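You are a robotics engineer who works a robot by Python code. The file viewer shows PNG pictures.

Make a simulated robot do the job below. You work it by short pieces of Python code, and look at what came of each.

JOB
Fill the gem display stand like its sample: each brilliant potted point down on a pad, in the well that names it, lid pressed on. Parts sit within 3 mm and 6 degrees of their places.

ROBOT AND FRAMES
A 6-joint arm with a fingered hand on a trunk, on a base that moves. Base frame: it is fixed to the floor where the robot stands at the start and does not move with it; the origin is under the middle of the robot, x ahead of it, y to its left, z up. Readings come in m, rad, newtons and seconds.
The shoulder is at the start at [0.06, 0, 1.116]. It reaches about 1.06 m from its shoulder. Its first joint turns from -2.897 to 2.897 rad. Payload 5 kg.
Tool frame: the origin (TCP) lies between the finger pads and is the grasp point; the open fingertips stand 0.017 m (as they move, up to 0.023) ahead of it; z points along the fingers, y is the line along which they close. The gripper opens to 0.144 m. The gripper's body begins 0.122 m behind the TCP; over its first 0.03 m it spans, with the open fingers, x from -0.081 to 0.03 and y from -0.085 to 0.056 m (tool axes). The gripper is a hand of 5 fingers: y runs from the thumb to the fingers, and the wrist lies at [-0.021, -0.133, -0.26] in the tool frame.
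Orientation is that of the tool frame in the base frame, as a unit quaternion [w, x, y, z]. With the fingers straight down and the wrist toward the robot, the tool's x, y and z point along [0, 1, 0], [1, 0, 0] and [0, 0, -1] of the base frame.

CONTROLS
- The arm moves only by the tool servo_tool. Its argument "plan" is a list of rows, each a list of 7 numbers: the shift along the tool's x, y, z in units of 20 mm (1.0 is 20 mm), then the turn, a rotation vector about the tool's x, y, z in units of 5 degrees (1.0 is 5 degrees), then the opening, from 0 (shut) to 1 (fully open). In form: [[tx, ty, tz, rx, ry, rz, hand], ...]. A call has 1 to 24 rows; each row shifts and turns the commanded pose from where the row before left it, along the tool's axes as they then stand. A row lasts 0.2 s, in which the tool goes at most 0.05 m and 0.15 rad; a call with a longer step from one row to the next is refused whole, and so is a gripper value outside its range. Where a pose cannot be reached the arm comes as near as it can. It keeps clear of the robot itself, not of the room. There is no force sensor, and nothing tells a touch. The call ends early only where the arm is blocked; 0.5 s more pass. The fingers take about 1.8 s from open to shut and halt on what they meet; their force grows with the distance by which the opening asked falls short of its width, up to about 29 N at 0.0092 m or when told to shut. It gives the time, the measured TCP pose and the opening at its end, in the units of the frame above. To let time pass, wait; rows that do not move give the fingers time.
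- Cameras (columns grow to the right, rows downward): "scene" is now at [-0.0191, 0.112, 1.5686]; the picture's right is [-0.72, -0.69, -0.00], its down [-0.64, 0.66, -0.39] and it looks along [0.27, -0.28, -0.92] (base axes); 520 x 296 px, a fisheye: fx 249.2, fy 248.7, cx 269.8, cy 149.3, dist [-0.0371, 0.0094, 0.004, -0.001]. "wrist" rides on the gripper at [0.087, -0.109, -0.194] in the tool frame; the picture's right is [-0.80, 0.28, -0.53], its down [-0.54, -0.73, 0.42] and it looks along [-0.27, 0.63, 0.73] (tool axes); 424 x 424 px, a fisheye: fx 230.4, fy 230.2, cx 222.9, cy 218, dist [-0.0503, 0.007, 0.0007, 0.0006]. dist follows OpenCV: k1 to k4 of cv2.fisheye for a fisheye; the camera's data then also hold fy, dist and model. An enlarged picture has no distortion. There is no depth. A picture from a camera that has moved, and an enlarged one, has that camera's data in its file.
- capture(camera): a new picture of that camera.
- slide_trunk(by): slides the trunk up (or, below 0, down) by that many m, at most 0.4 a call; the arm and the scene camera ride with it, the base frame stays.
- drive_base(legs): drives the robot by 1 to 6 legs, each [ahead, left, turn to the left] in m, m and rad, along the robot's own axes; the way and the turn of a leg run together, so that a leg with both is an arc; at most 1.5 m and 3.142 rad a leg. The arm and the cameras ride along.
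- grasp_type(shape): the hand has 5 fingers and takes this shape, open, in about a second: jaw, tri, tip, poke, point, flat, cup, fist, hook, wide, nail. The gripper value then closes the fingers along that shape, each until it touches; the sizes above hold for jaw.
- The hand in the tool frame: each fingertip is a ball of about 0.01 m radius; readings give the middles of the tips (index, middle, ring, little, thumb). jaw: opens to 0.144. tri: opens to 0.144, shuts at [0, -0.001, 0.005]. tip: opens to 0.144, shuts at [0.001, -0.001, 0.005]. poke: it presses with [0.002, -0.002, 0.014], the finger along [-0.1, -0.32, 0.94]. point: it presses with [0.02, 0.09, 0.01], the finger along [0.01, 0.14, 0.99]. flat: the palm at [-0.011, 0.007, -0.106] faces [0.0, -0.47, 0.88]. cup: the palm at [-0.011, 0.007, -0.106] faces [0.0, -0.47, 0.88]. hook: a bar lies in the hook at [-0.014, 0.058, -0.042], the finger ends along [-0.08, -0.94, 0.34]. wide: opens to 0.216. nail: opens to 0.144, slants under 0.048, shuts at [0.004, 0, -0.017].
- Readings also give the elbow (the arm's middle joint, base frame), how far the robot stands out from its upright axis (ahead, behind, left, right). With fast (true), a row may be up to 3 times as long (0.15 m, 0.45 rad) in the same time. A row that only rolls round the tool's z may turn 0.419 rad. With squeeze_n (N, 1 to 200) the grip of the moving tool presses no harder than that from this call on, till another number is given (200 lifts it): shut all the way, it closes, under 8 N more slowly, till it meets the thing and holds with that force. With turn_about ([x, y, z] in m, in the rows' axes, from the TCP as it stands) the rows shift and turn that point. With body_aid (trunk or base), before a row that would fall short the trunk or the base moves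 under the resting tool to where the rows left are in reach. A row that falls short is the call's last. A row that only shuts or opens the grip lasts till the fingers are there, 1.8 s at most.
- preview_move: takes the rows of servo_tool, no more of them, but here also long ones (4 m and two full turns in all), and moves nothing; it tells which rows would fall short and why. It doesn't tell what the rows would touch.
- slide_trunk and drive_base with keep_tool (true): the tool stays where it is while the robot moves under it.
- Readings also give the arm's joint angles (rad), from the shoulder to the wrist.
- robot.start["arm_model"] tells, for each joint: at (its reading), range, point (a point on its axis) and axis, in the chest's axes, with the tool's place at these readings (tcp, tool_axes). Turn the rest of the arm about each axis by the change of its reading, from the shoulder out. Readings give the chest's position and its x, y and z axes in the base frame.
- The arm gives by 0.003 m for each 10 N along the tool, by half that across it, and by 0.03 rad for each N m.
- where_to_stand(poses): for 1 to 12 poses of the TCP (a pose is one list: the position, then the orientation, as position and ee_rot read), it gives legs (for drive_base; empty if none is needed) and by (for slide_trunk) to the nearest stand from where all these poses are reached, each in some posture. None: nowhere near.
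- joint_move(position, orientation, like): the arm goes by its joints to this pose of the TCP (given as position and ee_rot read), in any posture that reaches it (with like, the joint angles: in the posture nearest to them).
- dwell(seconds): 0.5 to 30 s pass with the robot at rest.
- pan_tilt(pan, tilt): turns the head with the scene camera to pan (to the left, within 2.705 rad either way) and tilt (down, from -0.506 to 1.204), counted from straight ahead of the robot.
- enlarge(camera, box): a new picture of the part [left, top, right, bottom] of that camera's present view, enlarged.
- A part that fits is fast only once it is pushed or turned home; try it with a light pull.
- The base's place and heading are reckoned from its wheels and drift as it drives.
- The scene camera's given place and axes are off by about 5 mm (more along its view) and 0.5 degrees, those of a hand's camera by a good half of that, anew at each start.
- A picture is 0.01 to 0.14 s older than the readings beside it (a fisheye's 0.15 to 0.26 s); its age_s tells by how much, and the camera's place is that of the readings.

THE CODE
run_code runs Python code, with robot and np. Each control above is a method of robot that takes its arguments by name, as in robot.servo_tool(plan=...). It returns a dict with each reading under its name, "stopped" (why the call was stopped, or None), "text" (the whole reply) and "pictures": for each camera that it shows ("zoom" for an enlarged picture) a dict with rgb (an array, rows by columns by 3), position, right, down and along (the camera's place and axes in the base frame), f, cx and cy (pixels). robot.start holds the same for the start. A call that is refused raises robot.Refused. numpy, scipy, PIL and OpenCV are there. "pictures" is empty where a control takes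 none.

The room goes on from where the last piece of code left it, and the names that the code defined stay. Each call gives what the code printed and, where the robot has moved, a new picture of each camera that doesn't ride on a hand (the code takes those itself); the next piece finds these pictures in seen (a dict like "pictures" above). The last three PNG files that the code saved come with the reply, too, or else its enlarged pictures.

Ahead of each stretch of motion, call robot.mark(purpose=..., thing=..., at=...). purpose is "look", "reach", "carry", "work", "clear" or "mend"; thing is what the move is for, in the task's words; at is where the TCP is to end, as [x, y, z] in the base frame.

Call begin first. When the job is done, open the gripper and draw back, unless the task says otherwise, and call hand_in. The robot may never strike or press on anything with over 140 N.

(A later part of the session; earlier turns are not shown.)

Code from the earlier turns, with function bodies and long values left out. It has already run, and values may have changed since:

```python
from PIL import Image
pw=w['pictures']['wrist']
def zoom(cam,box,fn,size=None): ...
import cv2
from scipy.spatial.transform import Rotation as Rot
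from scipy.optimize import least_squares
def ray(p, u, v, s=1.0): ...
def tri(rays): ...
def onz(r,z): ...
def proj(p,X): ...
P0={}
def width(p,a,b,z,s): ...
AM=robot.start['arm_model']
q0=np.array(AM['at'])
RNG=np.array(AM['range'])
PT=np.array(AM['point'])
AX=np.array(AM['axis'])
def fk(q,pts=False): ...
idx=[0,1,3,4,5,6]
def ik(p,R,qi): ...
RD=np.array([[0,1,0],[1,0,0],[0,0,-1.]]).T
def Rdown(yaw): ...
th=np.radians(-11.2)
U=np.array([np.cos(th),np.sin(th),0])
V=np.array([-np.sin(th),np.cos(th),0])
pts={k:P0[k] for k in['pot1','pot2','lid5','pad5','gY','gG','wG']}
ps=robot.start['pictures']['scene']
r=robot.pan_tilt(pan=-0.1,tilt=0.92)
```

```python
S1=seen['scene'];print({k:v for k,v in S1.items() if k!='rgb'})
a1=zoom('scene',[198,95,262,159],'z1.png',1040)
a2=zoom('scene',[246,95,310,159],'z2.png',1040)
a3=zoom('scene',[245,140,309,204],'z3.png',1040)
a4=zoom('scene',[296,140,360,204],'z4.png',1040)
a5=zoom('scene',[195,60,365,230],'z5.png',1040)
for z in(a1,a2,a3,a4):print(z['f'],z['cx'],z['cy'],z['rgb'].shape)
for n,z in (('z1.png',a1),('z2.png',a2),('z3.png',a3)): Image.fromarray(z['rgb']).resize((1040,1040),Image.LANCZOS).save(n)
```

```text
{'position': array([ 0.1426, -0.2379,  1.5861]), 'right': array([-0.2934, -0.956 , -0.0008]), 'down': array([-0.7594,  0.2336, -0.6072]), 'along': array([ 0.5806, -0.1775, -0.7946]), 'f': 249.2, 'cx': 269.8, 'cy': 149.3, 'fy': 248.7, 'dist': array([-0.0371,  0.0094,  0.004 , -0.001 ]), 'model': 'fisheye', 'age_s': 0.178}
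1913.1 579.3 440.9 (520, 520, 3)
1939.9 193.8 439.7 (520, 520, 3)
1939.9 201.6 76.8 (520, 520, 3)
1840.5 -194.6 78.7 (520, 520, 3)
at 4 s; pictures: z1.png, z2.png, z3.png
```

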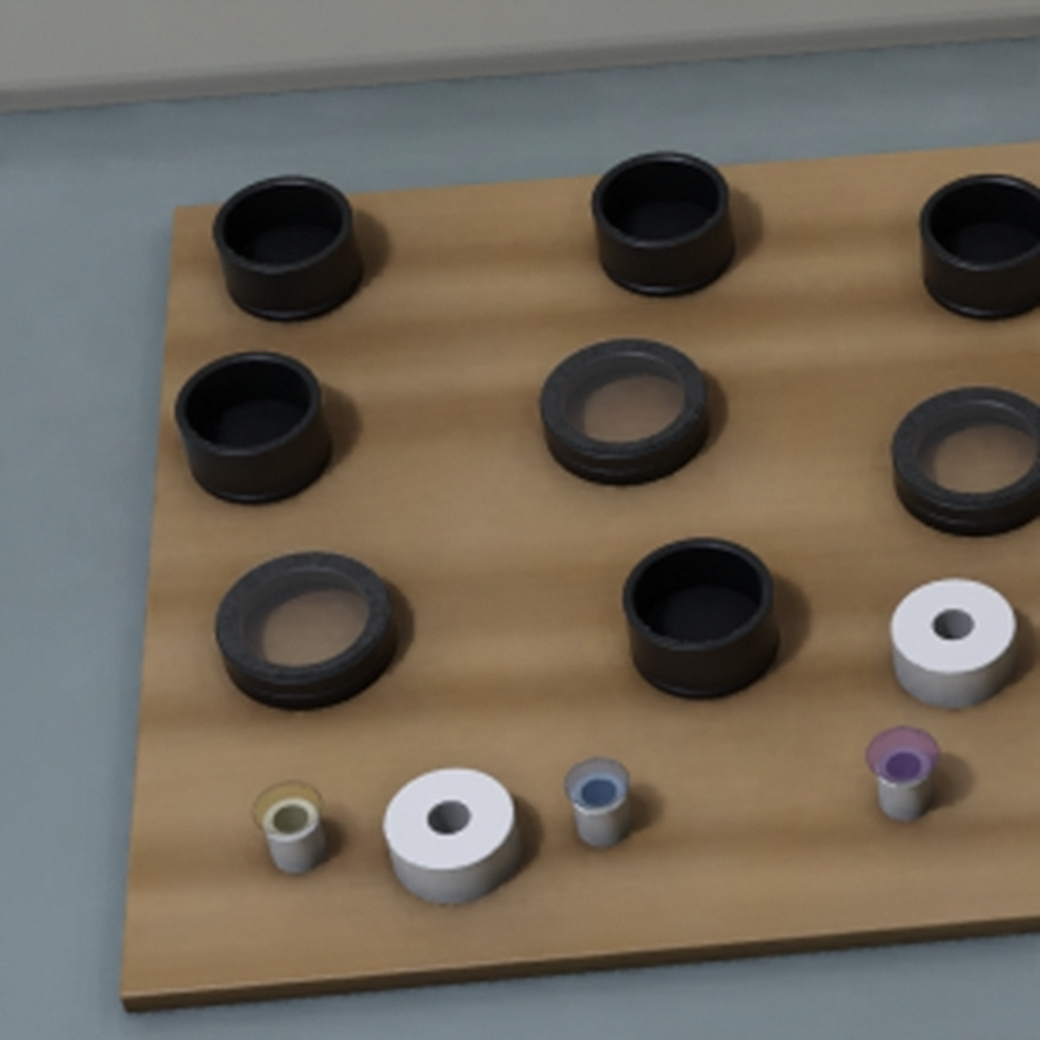

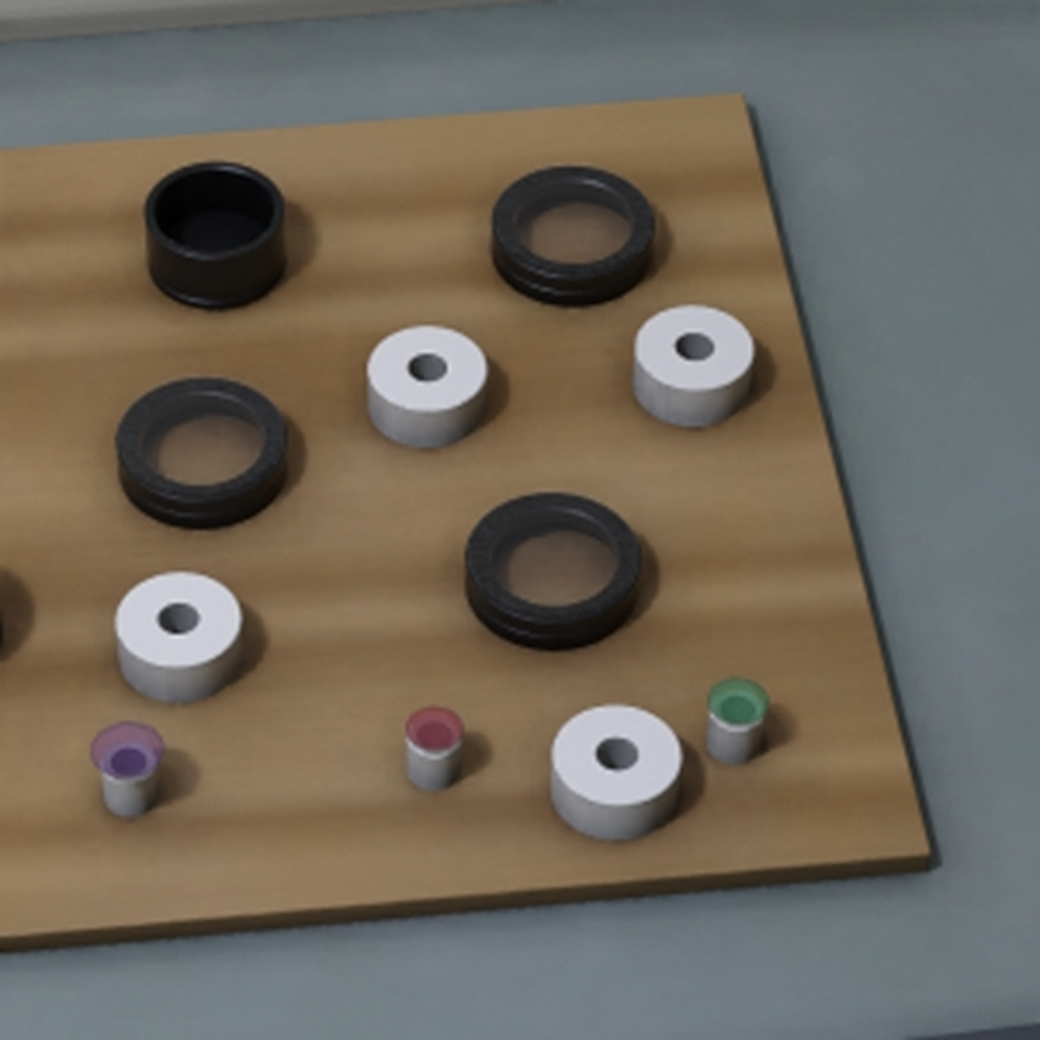

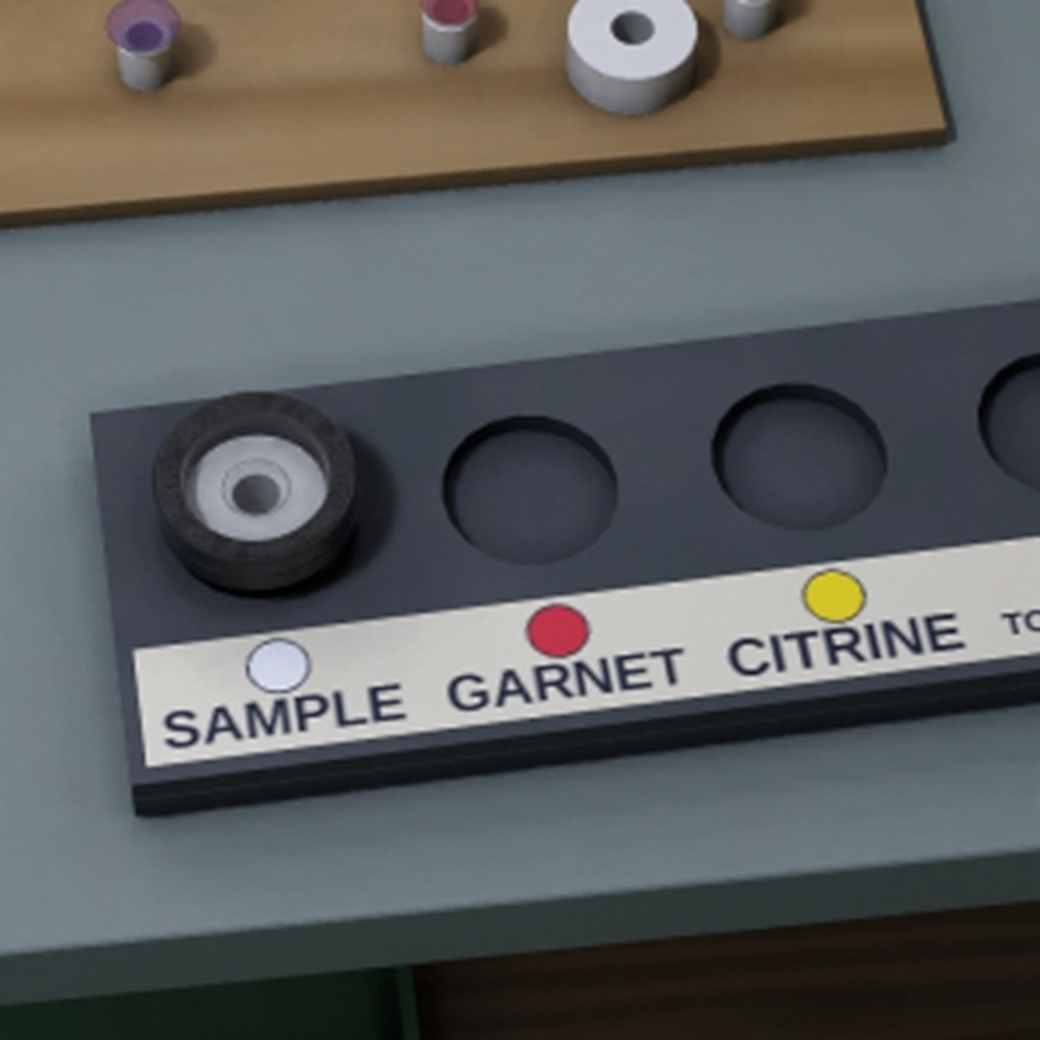

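View /workdir/runs/start0/z4.png

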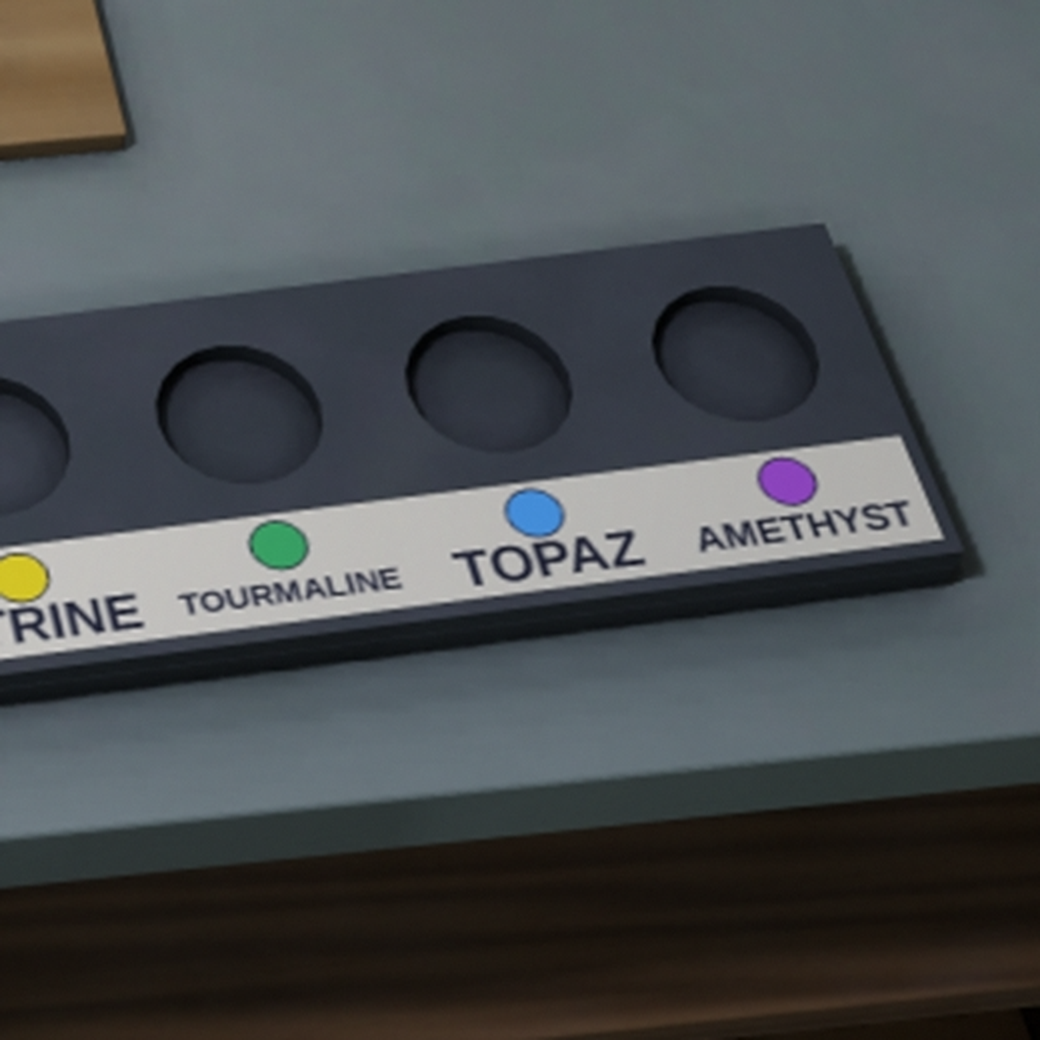

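```python
from scipy import ndimage as ndi
from PIL import ImageDraw
def circ(c,r,ang,n=None):
    P=np.stack([np.cos(ang),np.sin(ang),0*ang],1)*r
    if n is not None:
        P=P@Rot.from_rotvec([n[0],n[1],0]).as_matrix().T
    return np.array(c)+P
def edges(p,c,r,arc=None,sr=3,pol=0,n=None,N=90,sig=0.8,mask=None,chan=None):
    # arc in degrees measured from the direction toward the camera (0 = near side, 180 = far side)
    a0=np.arctan2(*(p['position'][:2]-np.array(c[:2]))[::-1])
    arcs=[(0,360)] if arc is None else (arc if isinstance(arc[0],(tuple,list)) else [arc])
    ang=np.concatenate([np.radians(np.arange(a,b,360/N)) for a,b in arcs])+a0
    uv=proj(p,circ(c,r,ang,n));t=proj(p,circ(c,r,ang+1e-3,n))-uv;t/=np.linalg.norm(t,axis=1)[:,None]
    nr=np.stack([t[:,1],-t[:,0]],1);nr*=np.sign(np.sum(nr*(uv-proj(p,c)),1))[:,None]
    key='_f%g'%sig
    if key not in p: p[key]=ndi.gaussian_filter(np.sqrt(p['rgb'].astype(float))*16,(sig,sig,0))
    im=p[key];s=np.arange(-sr,sr+.01,0.25);out=[];H,W=im.shape[:2]
    for q,m,tt in zip(uv,nr,t):
        if not(sr+2<q[0]<W-sr-2 and sr+2<q[1]<H-sr-2):continue
        if mask is not None and not mask(q):continue
        def prof(o):
            X=q[None,None]+(s[:,None,None]+o)*m+np.array([-1.5,0,1.5])[None,:,None]*tt
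            return np.stack([ndi.map_coordinates(im[...,k],[X[...,1],X[...,0]],order=1).mean(1) for k in range(3)],1)
        d=prof(.5)-prof(-.5)
        if chan is not None: g=d@np.array(chan,float)
        else: g=np.linalg.norm(d,axis=1) if pol==0 else pol*d.sum(1)/1.7
        i=np.argmax(g)
        if 0<i<len(s)-1 and g[i]>2:
            den=g[i-1]-2*g[i]+g[i+1];o=0.5*(g[i-1]-g[i+1])/den if den<0 else 0
            out.append(q+(s[i]+o*.25)*m)
    return np.array(out).reshape(-1,2)
def camd(p,uv):
    if p.get('model')=='fisheye':
        K=np.array([[p['f'],0,p['cx']],[0,p['fy'],p['cy']],[0,0,1.]])
        xy=cv2.fisheye.undistortPoints(uv[None].astype(float),K,np.array(p['dist']))[0]
    else: xy=(uv-[p['cx'],p['cy']])/p['f']
    return np.c_[xy,np.ones(len(xy))]
def CR(p): return np.stack([p['right'],p['down'],p['along']],1)
def back(p,uv,z):
    d=camd(p,np.atleast_2d(np.array(uv,float)))@CR(p).T
    return p['position']+d*((z-p['position'][2])/d[:,2])[:,None]
def fitc(p,c,r,fixr=False,srs=(5,3,2),**kw):
    c=np.array(c,float)
    for sr in srs:
        e=edges(p,c,r,sr=sr,**kw)
        if len(e)<6: return c,r,e,9
        X=back(p,e,c[2])
        f=lambda x:(np.hypot(X[:,0]-x[0],X[:,1]-x[1])-(r if fixr else x[2]))*1e3
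        s=least_squares(f,[c[0],c[1],r],loss='cauchy',f_scale=0.15,x_scale=1e-3)
        c[:2]=s.x[:2];r=r if fixr else s.x[2]
    return c,r,e,float(np.median(np.abs(s.fun)))
def show(p,fn,circs=(),pts=(),s=2,gam=1.0,crop=None):
    a=(255*(p['rgb']/255.)**gam).astype(np.uint8)
    im=Image.fromarray(a);im=im.resize((int(im.size[0]*s),int(im.size[1]*s)),Image.LANCZOS);d=ImageDraw.Draw(im)
    for cc in circs:
        uv=(proj(p,circ(cc[0],cc[1],np.linspace(0,2*np.pi,49),cc[2] if len(cc)>2 else None))+.5)*s-.5
        for u,v in uv:d.ellipse([u-.8,v-.8,u+.8,v+.8],fill=(0,255,0))
    for e in pts:
        for u,v in (np.array(e)+.5)*s-.5:d.ellipse([u-1,v-1,u+1,v+1],fill=(255,0,0))
    if crop: im=im.crop(crop)
    if fn: im.save(fn)
    return im
ini={'pot1':(a1,284,227),'pot2':(a1,249,406),'pot3':(a1,661,201),'pot4':(a1,699,594),'pot5':(a2,215,212),
'lid1':(a1,305,617),'lid2':(a1,624,398),'lid3':(a2,202,440),'lid4':(a2,553,557),'lid5':(a2,573,222),
'pad1':(a1,449,818),'pad2':(a2,179,619),'pad3':(a2,617,754),'pad4':(a2,428,368),'pad5':(a2,694,347),
'gY':(a1,286,806),'gB':(a1,597,782),'gP':(a2,127,748),'gR':(a2,434,728),'gG':(a2,738,701),
'sample':(a3,254,476),'wR':(a3,530,490),'wY':(a3,799,456),'wG':(a4,239,414),'wB':(a4,489,384),'wP':(a4,736,353),
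'dS':(a3,279,666),'dR':(a3,558,631),'dY':(a3,834,596),'dG':(a4,279,545),'dB':(a4,534,513),'dP':(a4,787,481)}
def kind(k): return k[:3] if k[:3] in('pot','lid','pad','sam') else k[0]
ZT={'pot':.840,'lid':.8305,'pad':.833,'g':.835,'sam':.845,'w':.8255,'d':.8257};RR={'pot':.0198,'lid':.0232,'pad':.0162,'g':.008,'sam':.0232,'w':.0205,'d':.007}
SC={};ov={}
for k,(p,u,v) in ini.items():
    t=kind(k);c=onz(ray(p,u,v,2),ZT[t])
    if t in('pad','w','d','g'):
        c,r,e,m=fitc(p,c,RR[t]);ov.setdefault(id(p),[]).append(e)
        x=''
        if t=='pad':
            c2,r2,e2,m2=fitc(p,c,.005);x=(c2,round(r2*2000,2))
    else:
        c,r,e,m=fitc(p,c,RR[t],arc=(95,265),pol=1);ov.setdefault(id(p),[]).append(e);x=''
    SC[k]=c;print(k,c,round(r*2000,2),round(m,2),x)
for n,p in(('z1.png',a1),('z2.png',a2),('z3.png',a3)):show(p,n,pts=ov[id(p)],gam=.7)
```

```text
pot1 [ 0.9849 -0.2365  0.84  ] 38.82 0.07 
pot2 [ 0.9174 -0.2162  0.84  ] 38.91 0.04 
pot3 [ 0.9633 -0.3407  0.84  ] 38.81 0.06 
pot4 [ 0.8136 -0.3175  0.84  ] 39.13 0.06 
pot5 [ 0.9271 -0.4273  0.84  ] 38.81 0.06 
lid1 [ 0.8447 -0.2176  0.8305] 45.71 0.04 
lid2 [ 0.8985 -0.3149  0.8305] 45.82 0.04 
lid3 [ 0.8519 -0.4025  0.8305] 45.8 0.04 
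lid4 [ 0.7835 -0.4791  0.8305] 46.1 0.04 
lid5 [ 0.9025 -0.5249  0.8305] 45.77 0.07 
pad1 [ 0.7647 -0.2416  0.833 ] 32.34 0.06 (array([ 0.765 , -0.2417,  0.833 ]), np.float64(10.33))
pad2 [ 0.7896 -0.3792  0.833 ] 32.38 0.04 (array([ 0.7898, -0.3794,  0.833 ]), np.float64(10.26))
pad3 [ 0.7139 -0.4724  0.833 ] 32.35 0.05 (array([ 0.7141, -0.4726,  0.833 ]), np.float64(10.34))
pad4 [ 0.8571 -0.4675  0.833 ] 32.41 0.05 (array([ 0.8573, -0.4677,  0.833 ]), np.float64(10.28))
pad5 [ 0.8432 -0.5396  0.833 ] 32.41 0.05 (array([ 0.8435, -0.5398,  0.833 ]), np.float64(10.25))
gY [ 0.7786 -0.2036  0.835 ] 17.42 0.11 
gB [ 0.7636 -0.2794  0.835 ] 16.55 0.1 
gP [ 0.75   -0.3553  0.835 ] 18.61 0.15 
gR [ 0.7339 -0.4309  0.835 ] 14.53 0.06 
gG [ 0.7199 -0.5069  0.835 ] 15.46 0.08 
sample [ 0.6066 -0.344   0.845 ] 45.95 0.12 
wR [ 0.5965 -0.4071  0.8255] 40.66 0.05 
wY [ 0.5867 -0.4698  0.8255] 40.65 0.06 
wG [ 0.5768 -0.5326  0.8255] 40.67 0.07 
wB [ 0.567  -0.5953  0.8255] 40.66 0.07 
wP [ 0.5572 -0.6581  0.8255] 40.68 0.06 
dS [ 0.5686 -0.3385  0.8257] 12.19 0.06 
dR [ 0.5588 -0.4012  0.8257] 13.94 0.04 
dY [ 0.549  -0.464   0.8257] 14.36 0.09 
dG [ 0.5391 -0.5268  0.8257] 14.13 0.07 
dB [ 0.5292 -0.5896  0.8257] 14.25 0.07 
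dP [ 0.5194 -0.6524  0.8257] 14.21 0.08
at 4 s; pictures: z1.png, z2.png, z3.png
```

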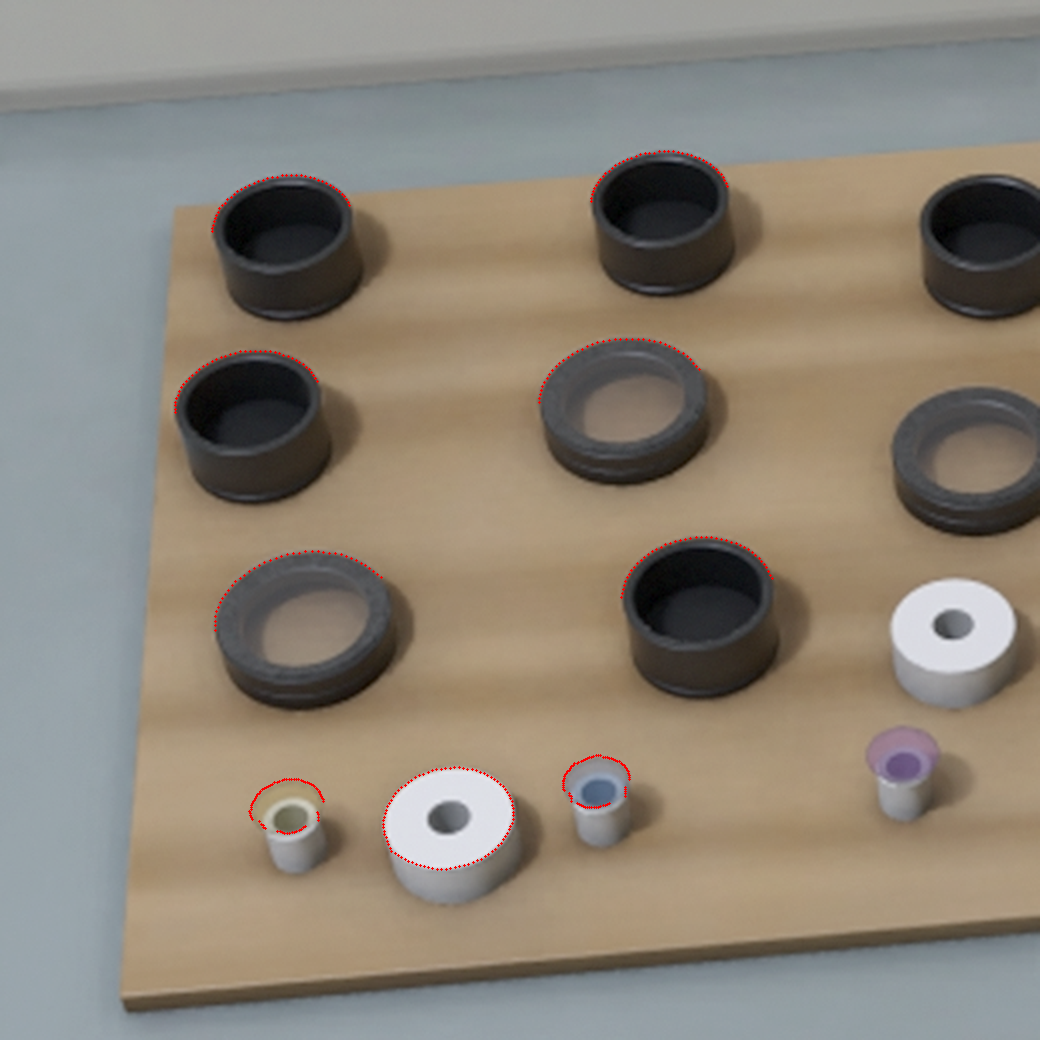

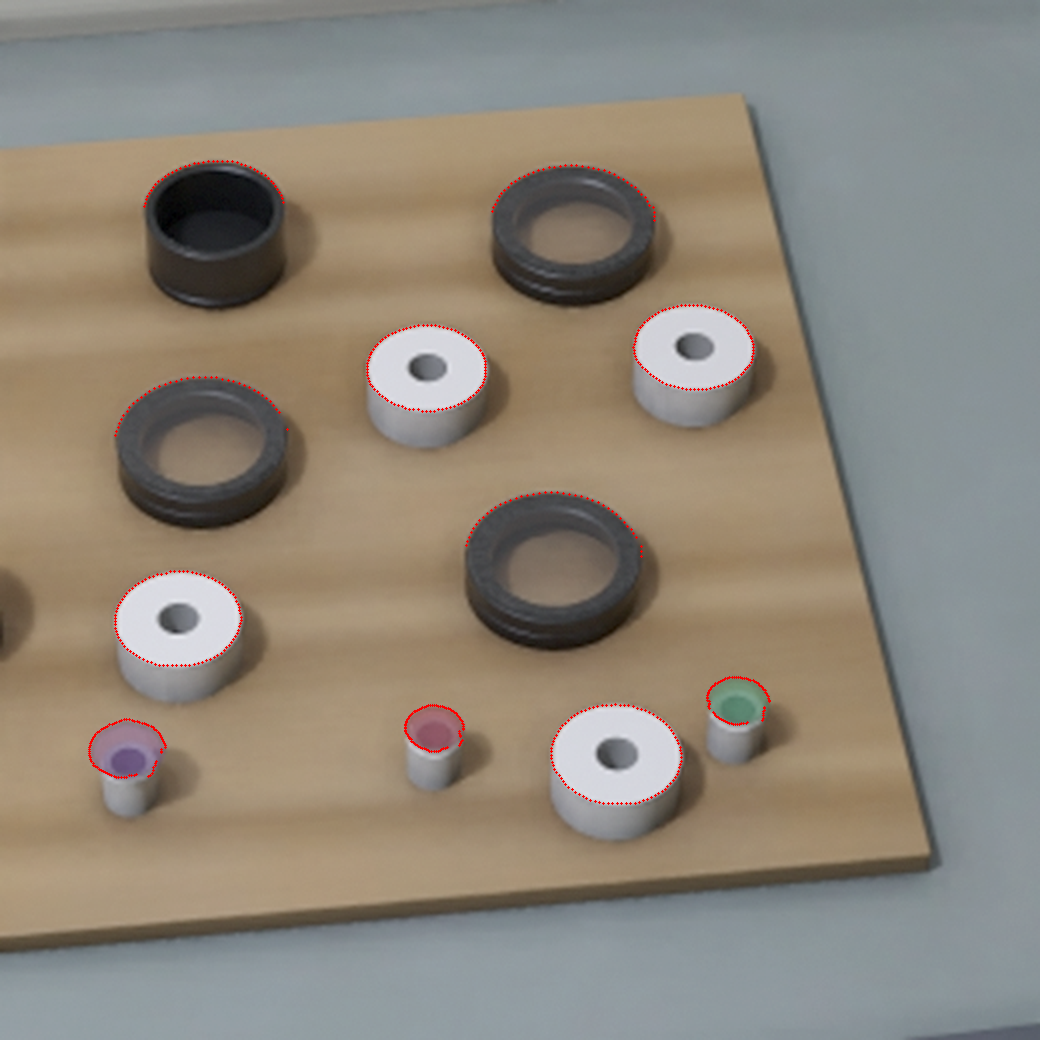

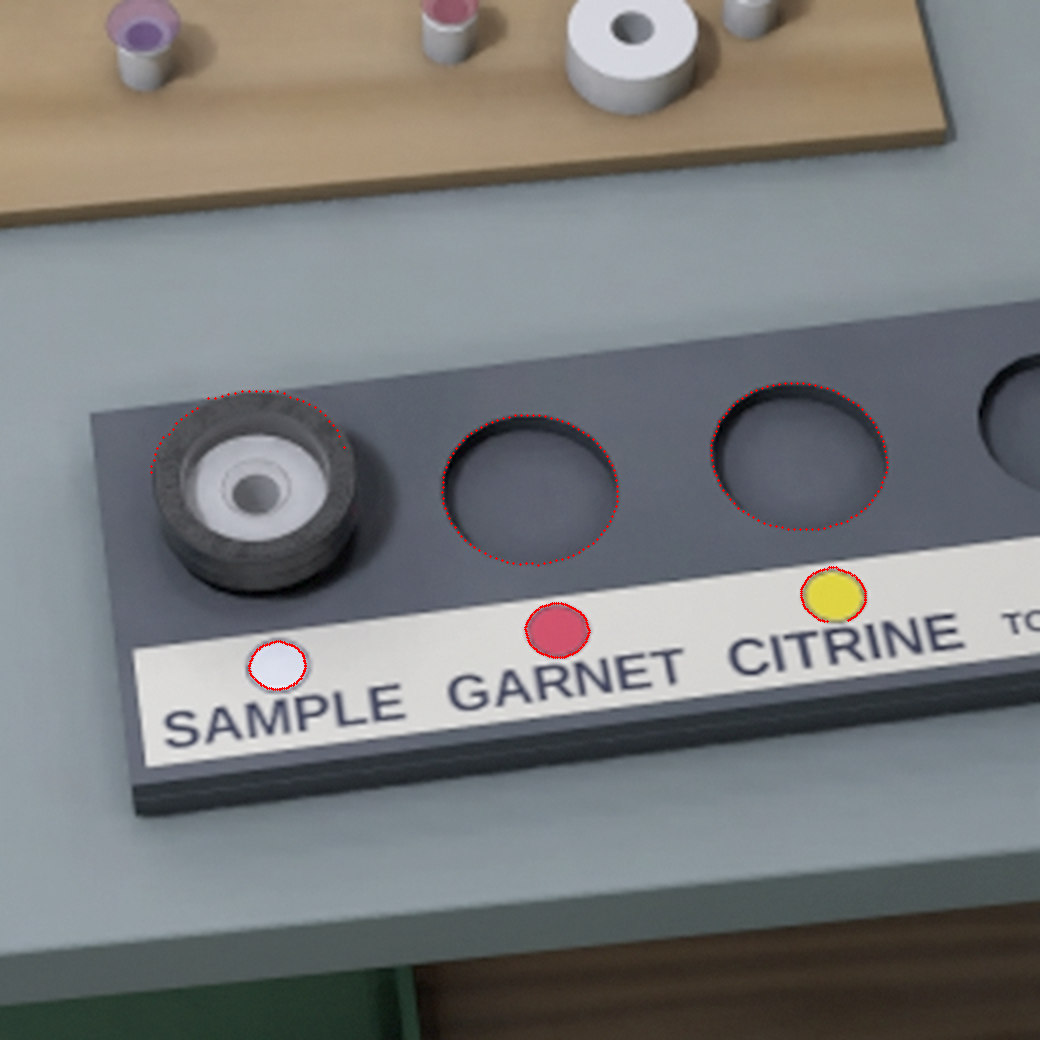

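```python
def pose(r):
    w,x,y,z=r['ee_rot'];return np.array(r['position']),Rot.from_quat([x,y,z,w]).as_matrix()
def cap(cam='wrist'):
    c=robot.capture(camera=cam);return c['pictures'][cam]
def zat(cam,X,rad,base=None,minpx=None):
    p=base or cap(cam)
    uv=proj(p,circ(X,rad,np.linspace(0,2*np.pi,24)));c=proj(p,X)[0]
    h=max(np.abs(uv-c).max(),(minpx or 0)/2,10);H,W=p['rgb'].shape[:2]
    box=[int(max(0,c[0]-h)),int(max(0,c[1]-h)),int(min(W,c[0]+h+1)),int(min(H,c[1]+h+1))]
    return robot.enlarge(camera=cam,box=box)['pictures']['zoom']
c=robot.capture(camera='wrist');print(c.keys());print(c['text'])
W1=c['pictures']['wrist'];show(W1,'w.png',circs=[(SC[k],RR[kind(k)]) for k in SC])
print(repr(W1['position']),W1['right'].tolist(),r['position'],r['ee_rot'])
```

```text
dict_keys(['stopped', 'text', 'taken', 'pictures'])
taken
Traceback (most recent call last):
  File "code10", line 13, in <module>
    print(repr(W1['position']),W1['right'].tolist(),r['position'],r['ee_rot'])
                                                    ~^^^^^^^^^^^^
IndexError: invalid index to scalar variable.
at 4 s; pictures: w.png
```

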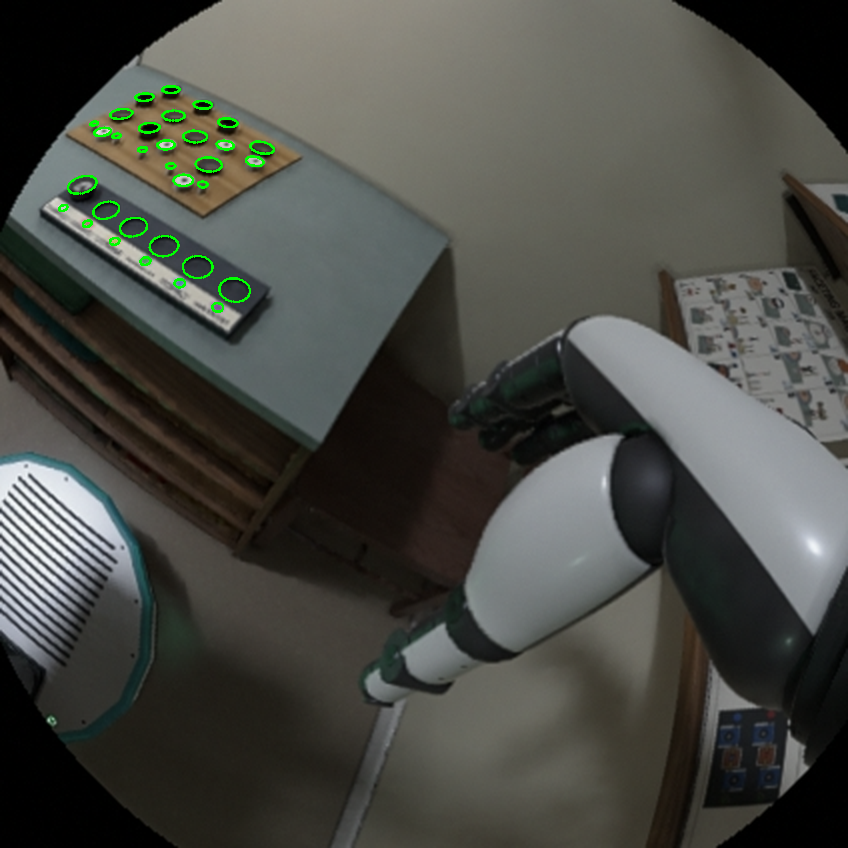

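```python
OBS=[];VIEWS=[]
EST={k:SC[k].copy() for k in SC}
RR.update(pot=.01945,lid=.0229,pad=.01618,w=.02033,sam=.0229)
COR={'wrist':np.zeros(6),'scene':np.zeros(6)}   # rotvec (camera axes), shift (camera axes)
def corr(p,cam):
    q=dict(p);x=COR[cam];R=CR(p);R2=R@Rot.from_rotvec(x[:3]).as_matrix()
    q['position']=p['position']+R@x[3:];q['right'],q['down'],q['along']=R2.T;q['raw']=(np.array(p['position']),R);return q
def newview(cam,p=None):
    p=p or cap(cam);VIEWS.append(dict(cam=cam,o=np.array(p['position']),R=CR(p)));return len(VIEWS)-1,p
def addobs(vi,name,pc,c,r):
    d=CR(pc).T@(c-pc['position']);OBS.append((vi,name,d/np.linalg.norm(d),r/np.linalg.norm(d)))
def fitfeat(pc,k,c=None,srs=(10,5,2.5)):
    t=kind(k);c=EST[k] if c is None else c
    if t in('pad',): return fitc(pc,c,RR[t],srs=srs,pol=-1)
    if t=='w': return fitc(pc,c,RR[t],srs=srs)
    if t=='d': return fitc(pc,c,RR[t],srs=srs,pol=1)
    return fitc(pc,c,RR[t],srs=srs,arc=(100,260),pol=1)
def sheet(ims,fn,cols=4,sz=340):
    rows=(len(ims)+cols-1)//cols;S=Image.new('RGB',(cols*sz,rows*sz))
    for i,im in enumerate(ims):S.paste(im.resize((sz,sz),Image.LANCZOS),(i%cols*sz,i//cols*sz))
    S.save(fn)
def observe(cam,names,fn='o.png',srs=(22,12,6,3),store=True,rad=1.7):
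    vi,p=newview(cam);pc0=corr(p,cam);ims=[];res={}
    for k in names:
        try: z=corr(zat(cam,EST[k],RR[kind(k)]*rad,pc0,minpx=50),cam)
        except Exception as ex: print(k,'skip',str(ex)[:60]);continue
        c,r,e,m=fitfeat(z,k,srs=srs);res[k]=(c,r,m)
        print(k,c,'d',((c-EST[k])*1e3)[:2].round(2),'D',round(r*2e3,2),'m',round(m,2),len(e))
        if store and m<0.25:addobs(vi,k,z,c,r)
        ims.append(show(z,None,pts=[e],s=1,gam=.7))
    sheet(ims,fn);return vi,res
vi,_=newview('scene',S1)
for k,(p,u,v) in ini.items():
    if kind(k) in('pad','w','d','pot','lid'):
        c,rr,e,m=fitfeat(p,k,srs=(3,2));addobs(vi,k,p,c,rr)
_=observe('wrist',['wR','wY','wG','wB','wP','dG','dB','dP','pad2','pad3','pad4','pad5'])
```

```text
wR [ 0.5974 -0.407   0.8255] d [0.94 0.09] D 40.74 m 0.07 90
wY [ 0.5873 -0.4701  0.8255] d [ 0.55 -0.25] D 40.8 m 0.08 90
wG [ 0.5771 -0.533   0.8255] d [ 0.34 -0.43] D 40.84 m 0.06 90
wB [ 0.5671 -0.5959  0.8255] d [ 0.1  -0.53] D 40.85 m 0.08 90
wP [ 0.5571 -0.6585  0.8255] d [-0.08 -0.33] D 40.8 m 0.07 90
dG [ 0.5393 -0.5269  0.8257] d [ 0.2  -0.09] D 14.26 m 0.07 90
dB [ 0.5292 -0.5897  0.8257] d [ 0.   -0.17] D 14.35 m 0.1 90
dP [ 0.5192 -0.6525  0.8257] d [-0.22 -0.09] D 14.24 m 0.06 90
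pad2 [ 0.792  -0.3801  0.833 ] d [ 2.37 -0.82] D 32.63 m 0.16 90
pad3 [ 0.7148 -0.474   0.833 ] d [ 0.88 -1.53] D 32.65 m 0.13 90
pad4 [ 0.8598 -0.4688  0.833 ] d [ 2.77 -1.29] D 33.01 m 0.14 90
pad5 [ 0.8451 -0.5412  0.833 ] d [ 1.91 -1.56] D 32.56 m 0.16 90
at 4 s; pictures: o.png
```

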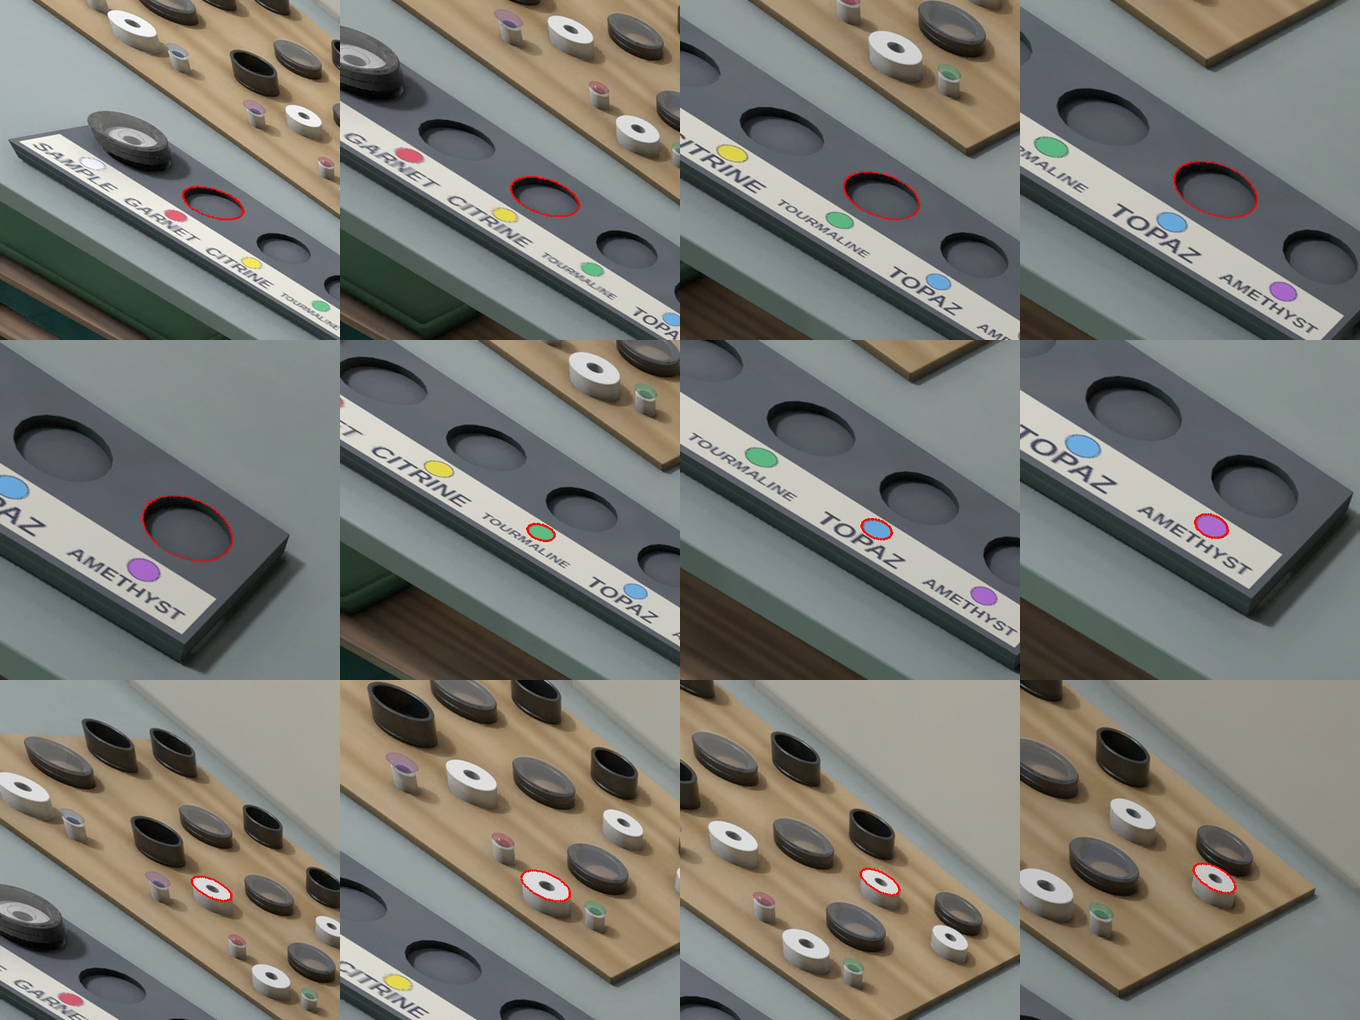

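```python
from scipy.spatial.transform import Slerp
MOUNT=None
def wristpose():
    p=cap('wrist');return np.array(p['position']),CR(p)
ST={}
def upd(r):
    ST['r']=r;ST['p'],ST['R']=pose(r);return r
robot.mark(purpose='reach',thing='pot',at=[0.8136,-0.3175,0.91])
r=upd(robot.grasp_type(shape='tri'));print(r['text'])
CMD={'p':ST['p'].copy(),'R':Rdown(-11.4),'h':1.0}
def rows_from(poses):
    p,R=CMD['p'],CMD['R'];rows=[]
    for (q,Q,h) in poses:
        rows.append([*(R.T@(q-p)/0.02),*(np.degrees(Rot.from_matrix(R.T@Q).as_rotvec())/5),float(np.clip(h,0,1))]);p,R=q,Q
    return [[float(x) for x in row] for row in rows]
def path(wps,R1=None,h1=None,v=0.045,vend=0.012,vstart=0.02,acc=0.016,rspan=(0.1,0.9),hspan=(0,0.7),blend=0.03,wmax=0.13):
    # smooth polyline from the commanded pose through wps, with eased speed
    P=[CMD['p']]+[np.array(w,float) for w in wps];D=[P[0]]
    for i in range(1,len(P)-1):
        a,b,c=P[i-1],P[i],P[i+1];l1=np.linalg.norm(b-a);l2=np.linalg.norm(c-b)
        k1=min(blend,l1*.5);k2=min(blend,l2*.5)
        s=b+(a-b)*k1/max(l1,1e-9);e=b+(c-b)*k2/max(l2,1e-9)
        D+=[(1-t)**2*s+2*t*(1-t)*b+t*t*e for t in np.linspace(0,1,12)]
    D.append(P[-1]);D=np.array(D);L=np.r_[0,np.cumsum(np.linalg.norm(np.diff(D,axis=0),axis=1))];T=L[-1]
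    R1=CMD['R'] if R1 is None else R1;h1=CMD['h'] if h1 is None else h1
    rv=Rot.from_matrix(CMD['R'].T@R1).as_rotvec();ang=np.linalg.norm(rv)
    if ang>1e-3 and T>1e-4: v=min(v,wmax/ang*T*(rspan[1]-rspan[0]))
    for n in range(1,200):
        st=np.array([min(v,vstart+acc*i,vend+acc*(n-1-i)) for i in range(n)])
        if st.sum()>=T:break
    S=np.cumsum(st)/st.sum();out=[]
    for s in S:
        q=np.array([np.interp(s*T,L,D[:,k]) for k in range(3)])
        a=np.clip((s-rspan[0])/(rspan[1]-rspan[0]),0,1);b=np.clip((s-hspan[0])/(hspan[1]-hspan[0]),0,1)
        out.append((q,CMD['R']@Rot.from_rotvec(rv*a).as_matrix(),CMD['h']+(h1-CMD['h'])*b))
    return out
def chest(r=None):
    r=r or ST['r'];return np.array(r['chest position']),np.array(r['chest axes']).T
def jcheck(poses):
    o,C=chest();q=np.array(ST['r']['joint angles']);Q=[];E=0
    for p,R,h in poses:
        q,e=ik(C.T@(p-o),C.T@R,q);Q.append(q);E=max(E,e)
    Q=np.array(Q);print('ik err',round(E,4),'min|J6|',np.abs(Q[:,5]).min().round(2),'max step',np.abs(np.diff(Q,axis=0)).max().round(2) if len(Q)>1 else 0,'end',Q[-1].round(2));return Q
def yawof(R): return np.degrees(np.arctan2(R[1,1],R[0,1]))
def run(poses,quiet=False,**kw):
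    for i in range(0,len(poses),24):
        ch=poses[i:i+24];r=upd(robot.servo_tool(plan=rows_from(ch),**kw))
        CMD['p'],CMD['R'],CMD['h']=ch[-1][0].copy(),ch[-1][1].copy(),ch[-1][2]
        if r['stopped']: print('STOPPED',r['stopped']);break
    if not quiet: stat()
    return r
def stat():
    r=ST['r'];print('t',r['time'],'pos',ST['p'],'err mm',((ST['p']-CMD['p'])*1e3).round(1),'rot err deg',np.degrees(Rot.from_matrix(ST['R']@CMD['R'].T).as_rotvec()).round(2),'w',r['gripper_width'],'J',r['joint angles'],'chest z',r['chest position'][2]);print('  tips',r['fingertips'])
print(yawof(ST['R']))
pp=path([[0.60,-0.52,1.0],[0.8136,-0.3175,0.91]],R1=Rdown(28),h1=0.45,blend=.15,rspan=(0,.8),v=0.049)
Q=jcheck(pp);print(len(pp));print(Q[::2].round(2))
print(robot.preview_move(plan=rows_from(pp))['text'])
```

```text
time: 5.1
position: [0.2466, -0.8635, 1.0614]
ee_rot: [-0.001, 0.775, 0.632, 0.001]
gripper_width: 0.1422
shape: tri
fingertips: [[0.0127, 0.081, 0.0049], [-0.0127, 0.0816, 0.0054], [-0.0365, -0.0101, -0.0755], [-0.0517, -0.0118, -0.0816], [-0.0002, -0.0831, 0.0032]]
joint angles: [1.464, 0.119, 0.0, 1.895, 0.325, 1.37, -2.157]
elbow: [0.15, -0.4691, 1.4617]
trunk travel left (down, up): [-0.525, 0.065]
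robot x, y, heading: [0.097, -0.3787, -0.192]
stands out: [0.35, 0.319, 0.319, 0.534]
chest position: [0.0979, -0.3792, 1.1168]
chest axes: [[0.9803, -0.1976, 0.0002], [0.1976, 0.9803, 0.0008], [-0.0003, -0.0007, 1.0]]
head pan, tilt: [-0.099, 0.918]
-11.606599340201903
ik err 0.0 min|J6| 0.47 max step 0.13 end [-0.18  0.52  0.    1.75  0.7   0.47 -1.31]
19
[[ 1.44  0.1   0.    1.93  0.33  1.35 -2.16]
 [ 1.31 -0.01  0.    2.09  0.38  1.28 -2.13]
 [ 1.11 -0.11  0.    2.22  0.44  1.18 -2.06]
 [ 0.87 -0.16  0.    2.3   0.51  1.06 -1.94]
 [ 0.62 -0.14  0.    2.31  0.58  0.92 -1.81]
 [ 0.37 -0.05  0.    2.27  0.65  0.78 -1.71]
 [ 0.17  0.1   0.    2.16  0.71  0.68 -1.65]
 [ 0.    0.27  0.    2.01  0.76  0.59 -1.57]
 [-0.13  0.44  0.    1.84  0.74  0.5  -1.4 ]
 [-0.18  0.52  0.    1.75  0.7   0.47 -1.31]]
every row is in reach
fingertips at the last pose, as now bent (base frame): [[0.881, -0.268, 0.907], [0.894, -0.289, 0.906], [0.823, -0.353, 0.987], [0.829, -0.368, 0.993], [0.742, -0.355, 0.908]]
at 5 s; pictures: scene
```

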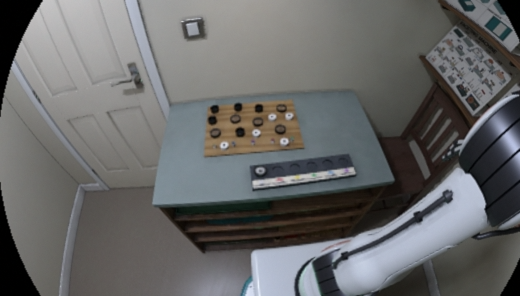

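```python
def clearance(k,yaw,extra,zc,tri_=True,gone=()):
    r0=RR[kind(k)];R=Rdown(yaw);c=EST[k]
    if tri_: tips=[(.0127,np.sqrt((r0+.01)**2-.0127**2)+extra),(-.0127,np.sqrt((r0+.01)**2-.0127**2)+extra),(0,-(r0+.01+extra))]
    else: tips=[(0,r0+.01+extra),(0,-(r0+.01+extra))]
    best=(9,None)
    for x,y in tips:
        T=c+R@[x,y,0]
        for j in EST:
            if j==k or j in gone or kind(j) in'dw':continue
            d=np.hypot(*(T-EST[j])[:2])-RR[kind(j)];dz=max(0,zc-EST[j][2])
            dd=np.hypot(max(d,0),dz)-.01
            if dd<best[0]:best=(dd,j)
    return best
pots=[f'pot{i}' for i in range(1,6)];pads=[f'pad{i}' for i in range(1,6)];lids=[f'lid{i}' for i in range(1,6)];gems=['gR','gY','gG','gB','gP']
for grp,zc,gone in((pots,.836,[]),(pads,.830,pots),(lids,.829,pots+pads)):
    for k in grp:
        print(k,[(y,round(clearance(k,y,.008,zc,gone=gone)[0]*1e3),clearance(k,y,.008,zc,gone=gone)[1]) for y in(0,10,20,30,40,50)])
robot.mark(purpose='reach',thing='pot',at=[0.8136,-0.3175,0.90])
pp=path([[0.60,-0.52,1.0],[0.8136,-0.3175,0.90]],R1=Rdown(28),h1=0.40,blend=.15,rspan=(0,.8),v=0.049)
r=run(pp)
p=cap();show(p,'w.png',circs=[(SC[k],RR[kind(k)]) for k in SC])
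```

```text
pot1 [(0, 7, 'pot2'), (10, 11, 'pot2'), (20, 17, 'pot2'), (30, 23, 'pot2'), (40, 30, 'pot2'), (50, 36, 'pot2')]
pot2 [(0, 4, 'lid1'), (10, 4, 'lid1'), (20, 7, 'lid1'), (30, 12, 'pot1'), (40, 17, 'pot1'), (50, 23, 'pot1')]
pot3 [(0, 6, 'lid2'), (10, 11, 'lid2'), (20, 16, 'lid2'), (30, 23, 'lid2'), (40, 29, 'lid2'), (50, 30, 'pot5')]
pot4 [(0, 19, 'lid2'), (10, 17, 'lid2'), (20, 16, 'lid2'), (30, 16, 'lid2'), (40, 12, 'pad2'), (50, 7, 'pad2')]
pot5 [(0, 13, 'lid3'), (10, 17, 'lid3'), (20, 18, 'pad4'), (30, 17, 'pad4'), (40, 18, 'pad4'), (50, 21, 'pad4')]
pad1 [(0, 12, 'gY'), (10, 7, 'gY'), (20, 1, 'gY'), (30, -5, 'gY'), (40, -9, 'gY'), (50, -10, 'gY')]
pad2 [(0, 0, 'lid3'), (10, 1, 'lid3'), (20, 3, 'lid3'), (30, 7, 'lid3'), (40, 12, 'lid3'), (50, 18, 'lid3')]
pad3 [(0, 6, 'lid4'), (10, 4, 'lid4'), (20, 2, 'gR'), (30, -3, 'gR'), (40, -5, 'gR'), (50, -4, 'gR')]
pad4 [(0, 8, 'lid4'), (10, 7, 'lid4'), (20, 9, 'lid4'), (30, 11, 'lid4'), (40, 8, 'lid3'), (50, 4, 'lid3')]
pad5 [(0, -4, 'lid5'), (10, -2, 'lid5'), (20, -2, 'lid5'), (30, -5, 'lid5'), (40, -5, 'lid5'), (50, -3, 'lid5')]
lid1 [(0, 11, 'gY'), (10, 15, 'gY'), (20, 21, 'gY'), (30, 28, 'gY'), (40, 35, 'gY'), (50, 42, 'gY')]
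lid2 [(0, 55, 'lid3'), (10, 48, 'lid3'), (20, 41, 'lid3'), (30, 35, 'lid3'), (40, 30, 'lid3'), (50, 27, 'lid3')]
lid3 [(0, 42, 'lid2'), (10, 36, 'lid2'), (20, 31, 'lid2'), (30, 28, 'lid2'), (40, 26, 'lid2'), (50, 26, 'lid2')]
lid4 [(0, 18, 'gG'), (10, 13, 'gG'), (20, 11, 'gG'), (30, 11, 'gG'), (40, 14, 'gG'), (50, 19, 'gG')]
lid5 [(0, 58, 'lid4'), (10, 62, 'lid4'), (20, 67, 'lid4'), (30, 74, 'lid4'), (40, 81, 'lid4'), (50, 74, 'lid3')]
t 10.2 pos [ 0.8147 -0.317   0.9006] err mm [1.1 0.5 0.6] rot err deg [-0.1   0.06 -0.01] w 0.0567 J [-0.185, 0.531, 0.0, 1.752, 0.717, 0.463, -1.328] chest z 1.1153
  tips [[0.012, 0.0392, 0.0056], [-0.0118, 0.0395, 0.0055], [-0.035, -0.0096, -0.0792], [-0.052, -0.0122, -0.0881], [-0.0001, -0.0401, 0.0044]]
at 10 s; pictures: scene, w.png
```

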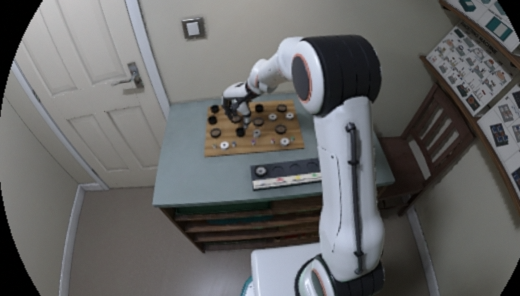

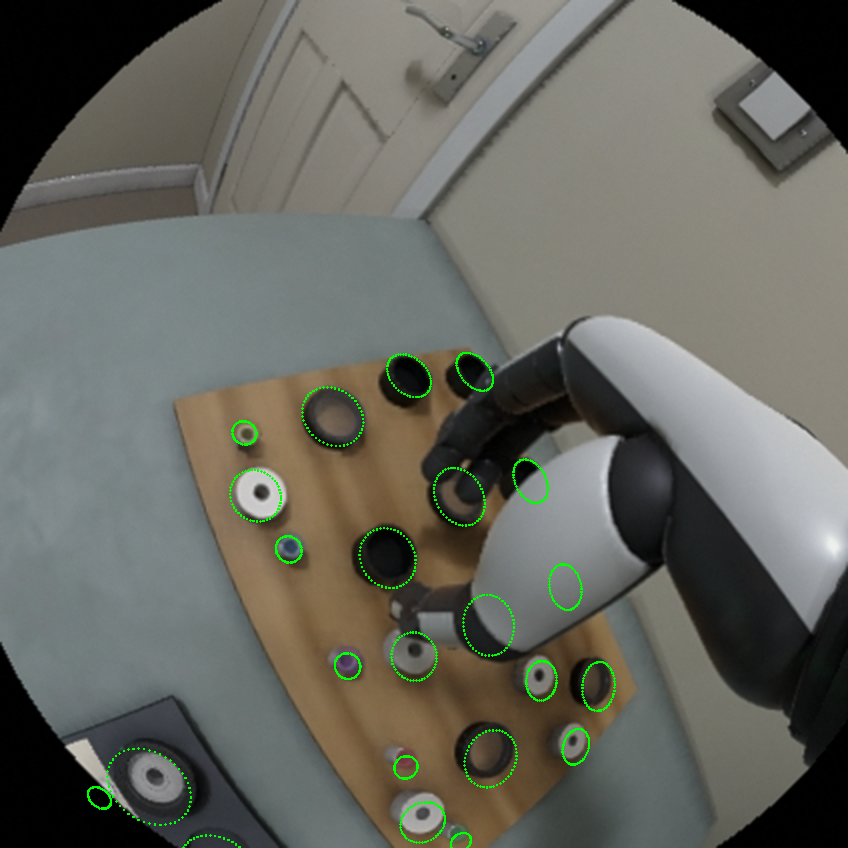

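```python
_=observe('wrist',['pad1','pad3','pad4','pad5','pot4','pot2','lid1','lid4'],srs=(40,25,12,6,3),store=False,rad=2)
```

```text
pad1 [ 0.769  -0.2423  0.833 ] d [ 4.29 -0.65] D 31.58 m 0.03 90
pad3 [ 0.7187 -0.4669  0.833 ] d [4.81 5.52] D 31.4 m 0.03 90
pad4 [ 0.8583 -0.4624  0.833 ] d [1.27 5.16] D 31.43 m 0.04 90
pad5 [ 0.8445 -0.5321  0.833 ] d [1.26 7.49] D 31.39 m 0.04 90
pot4 [ 0.8156 -0.3147  0.84  ] d [2.01 2.81] D 36.43 m 0.14 33
pot2 [ 0.9191 -0.2176  0.84  ] d [ 1.69 -1.43] D 38.16 m 0.04 40
lid1 [ 0.8479 -0.2189  0.8305] d [ 3.13 -1.27] D 45.17 m 0.03 38
lid4 [ 0.787  -0.4731  0.8305] d [3.48 6.04] D 44.93 m 0.03 40
at 10 s; pictures: o.png
```

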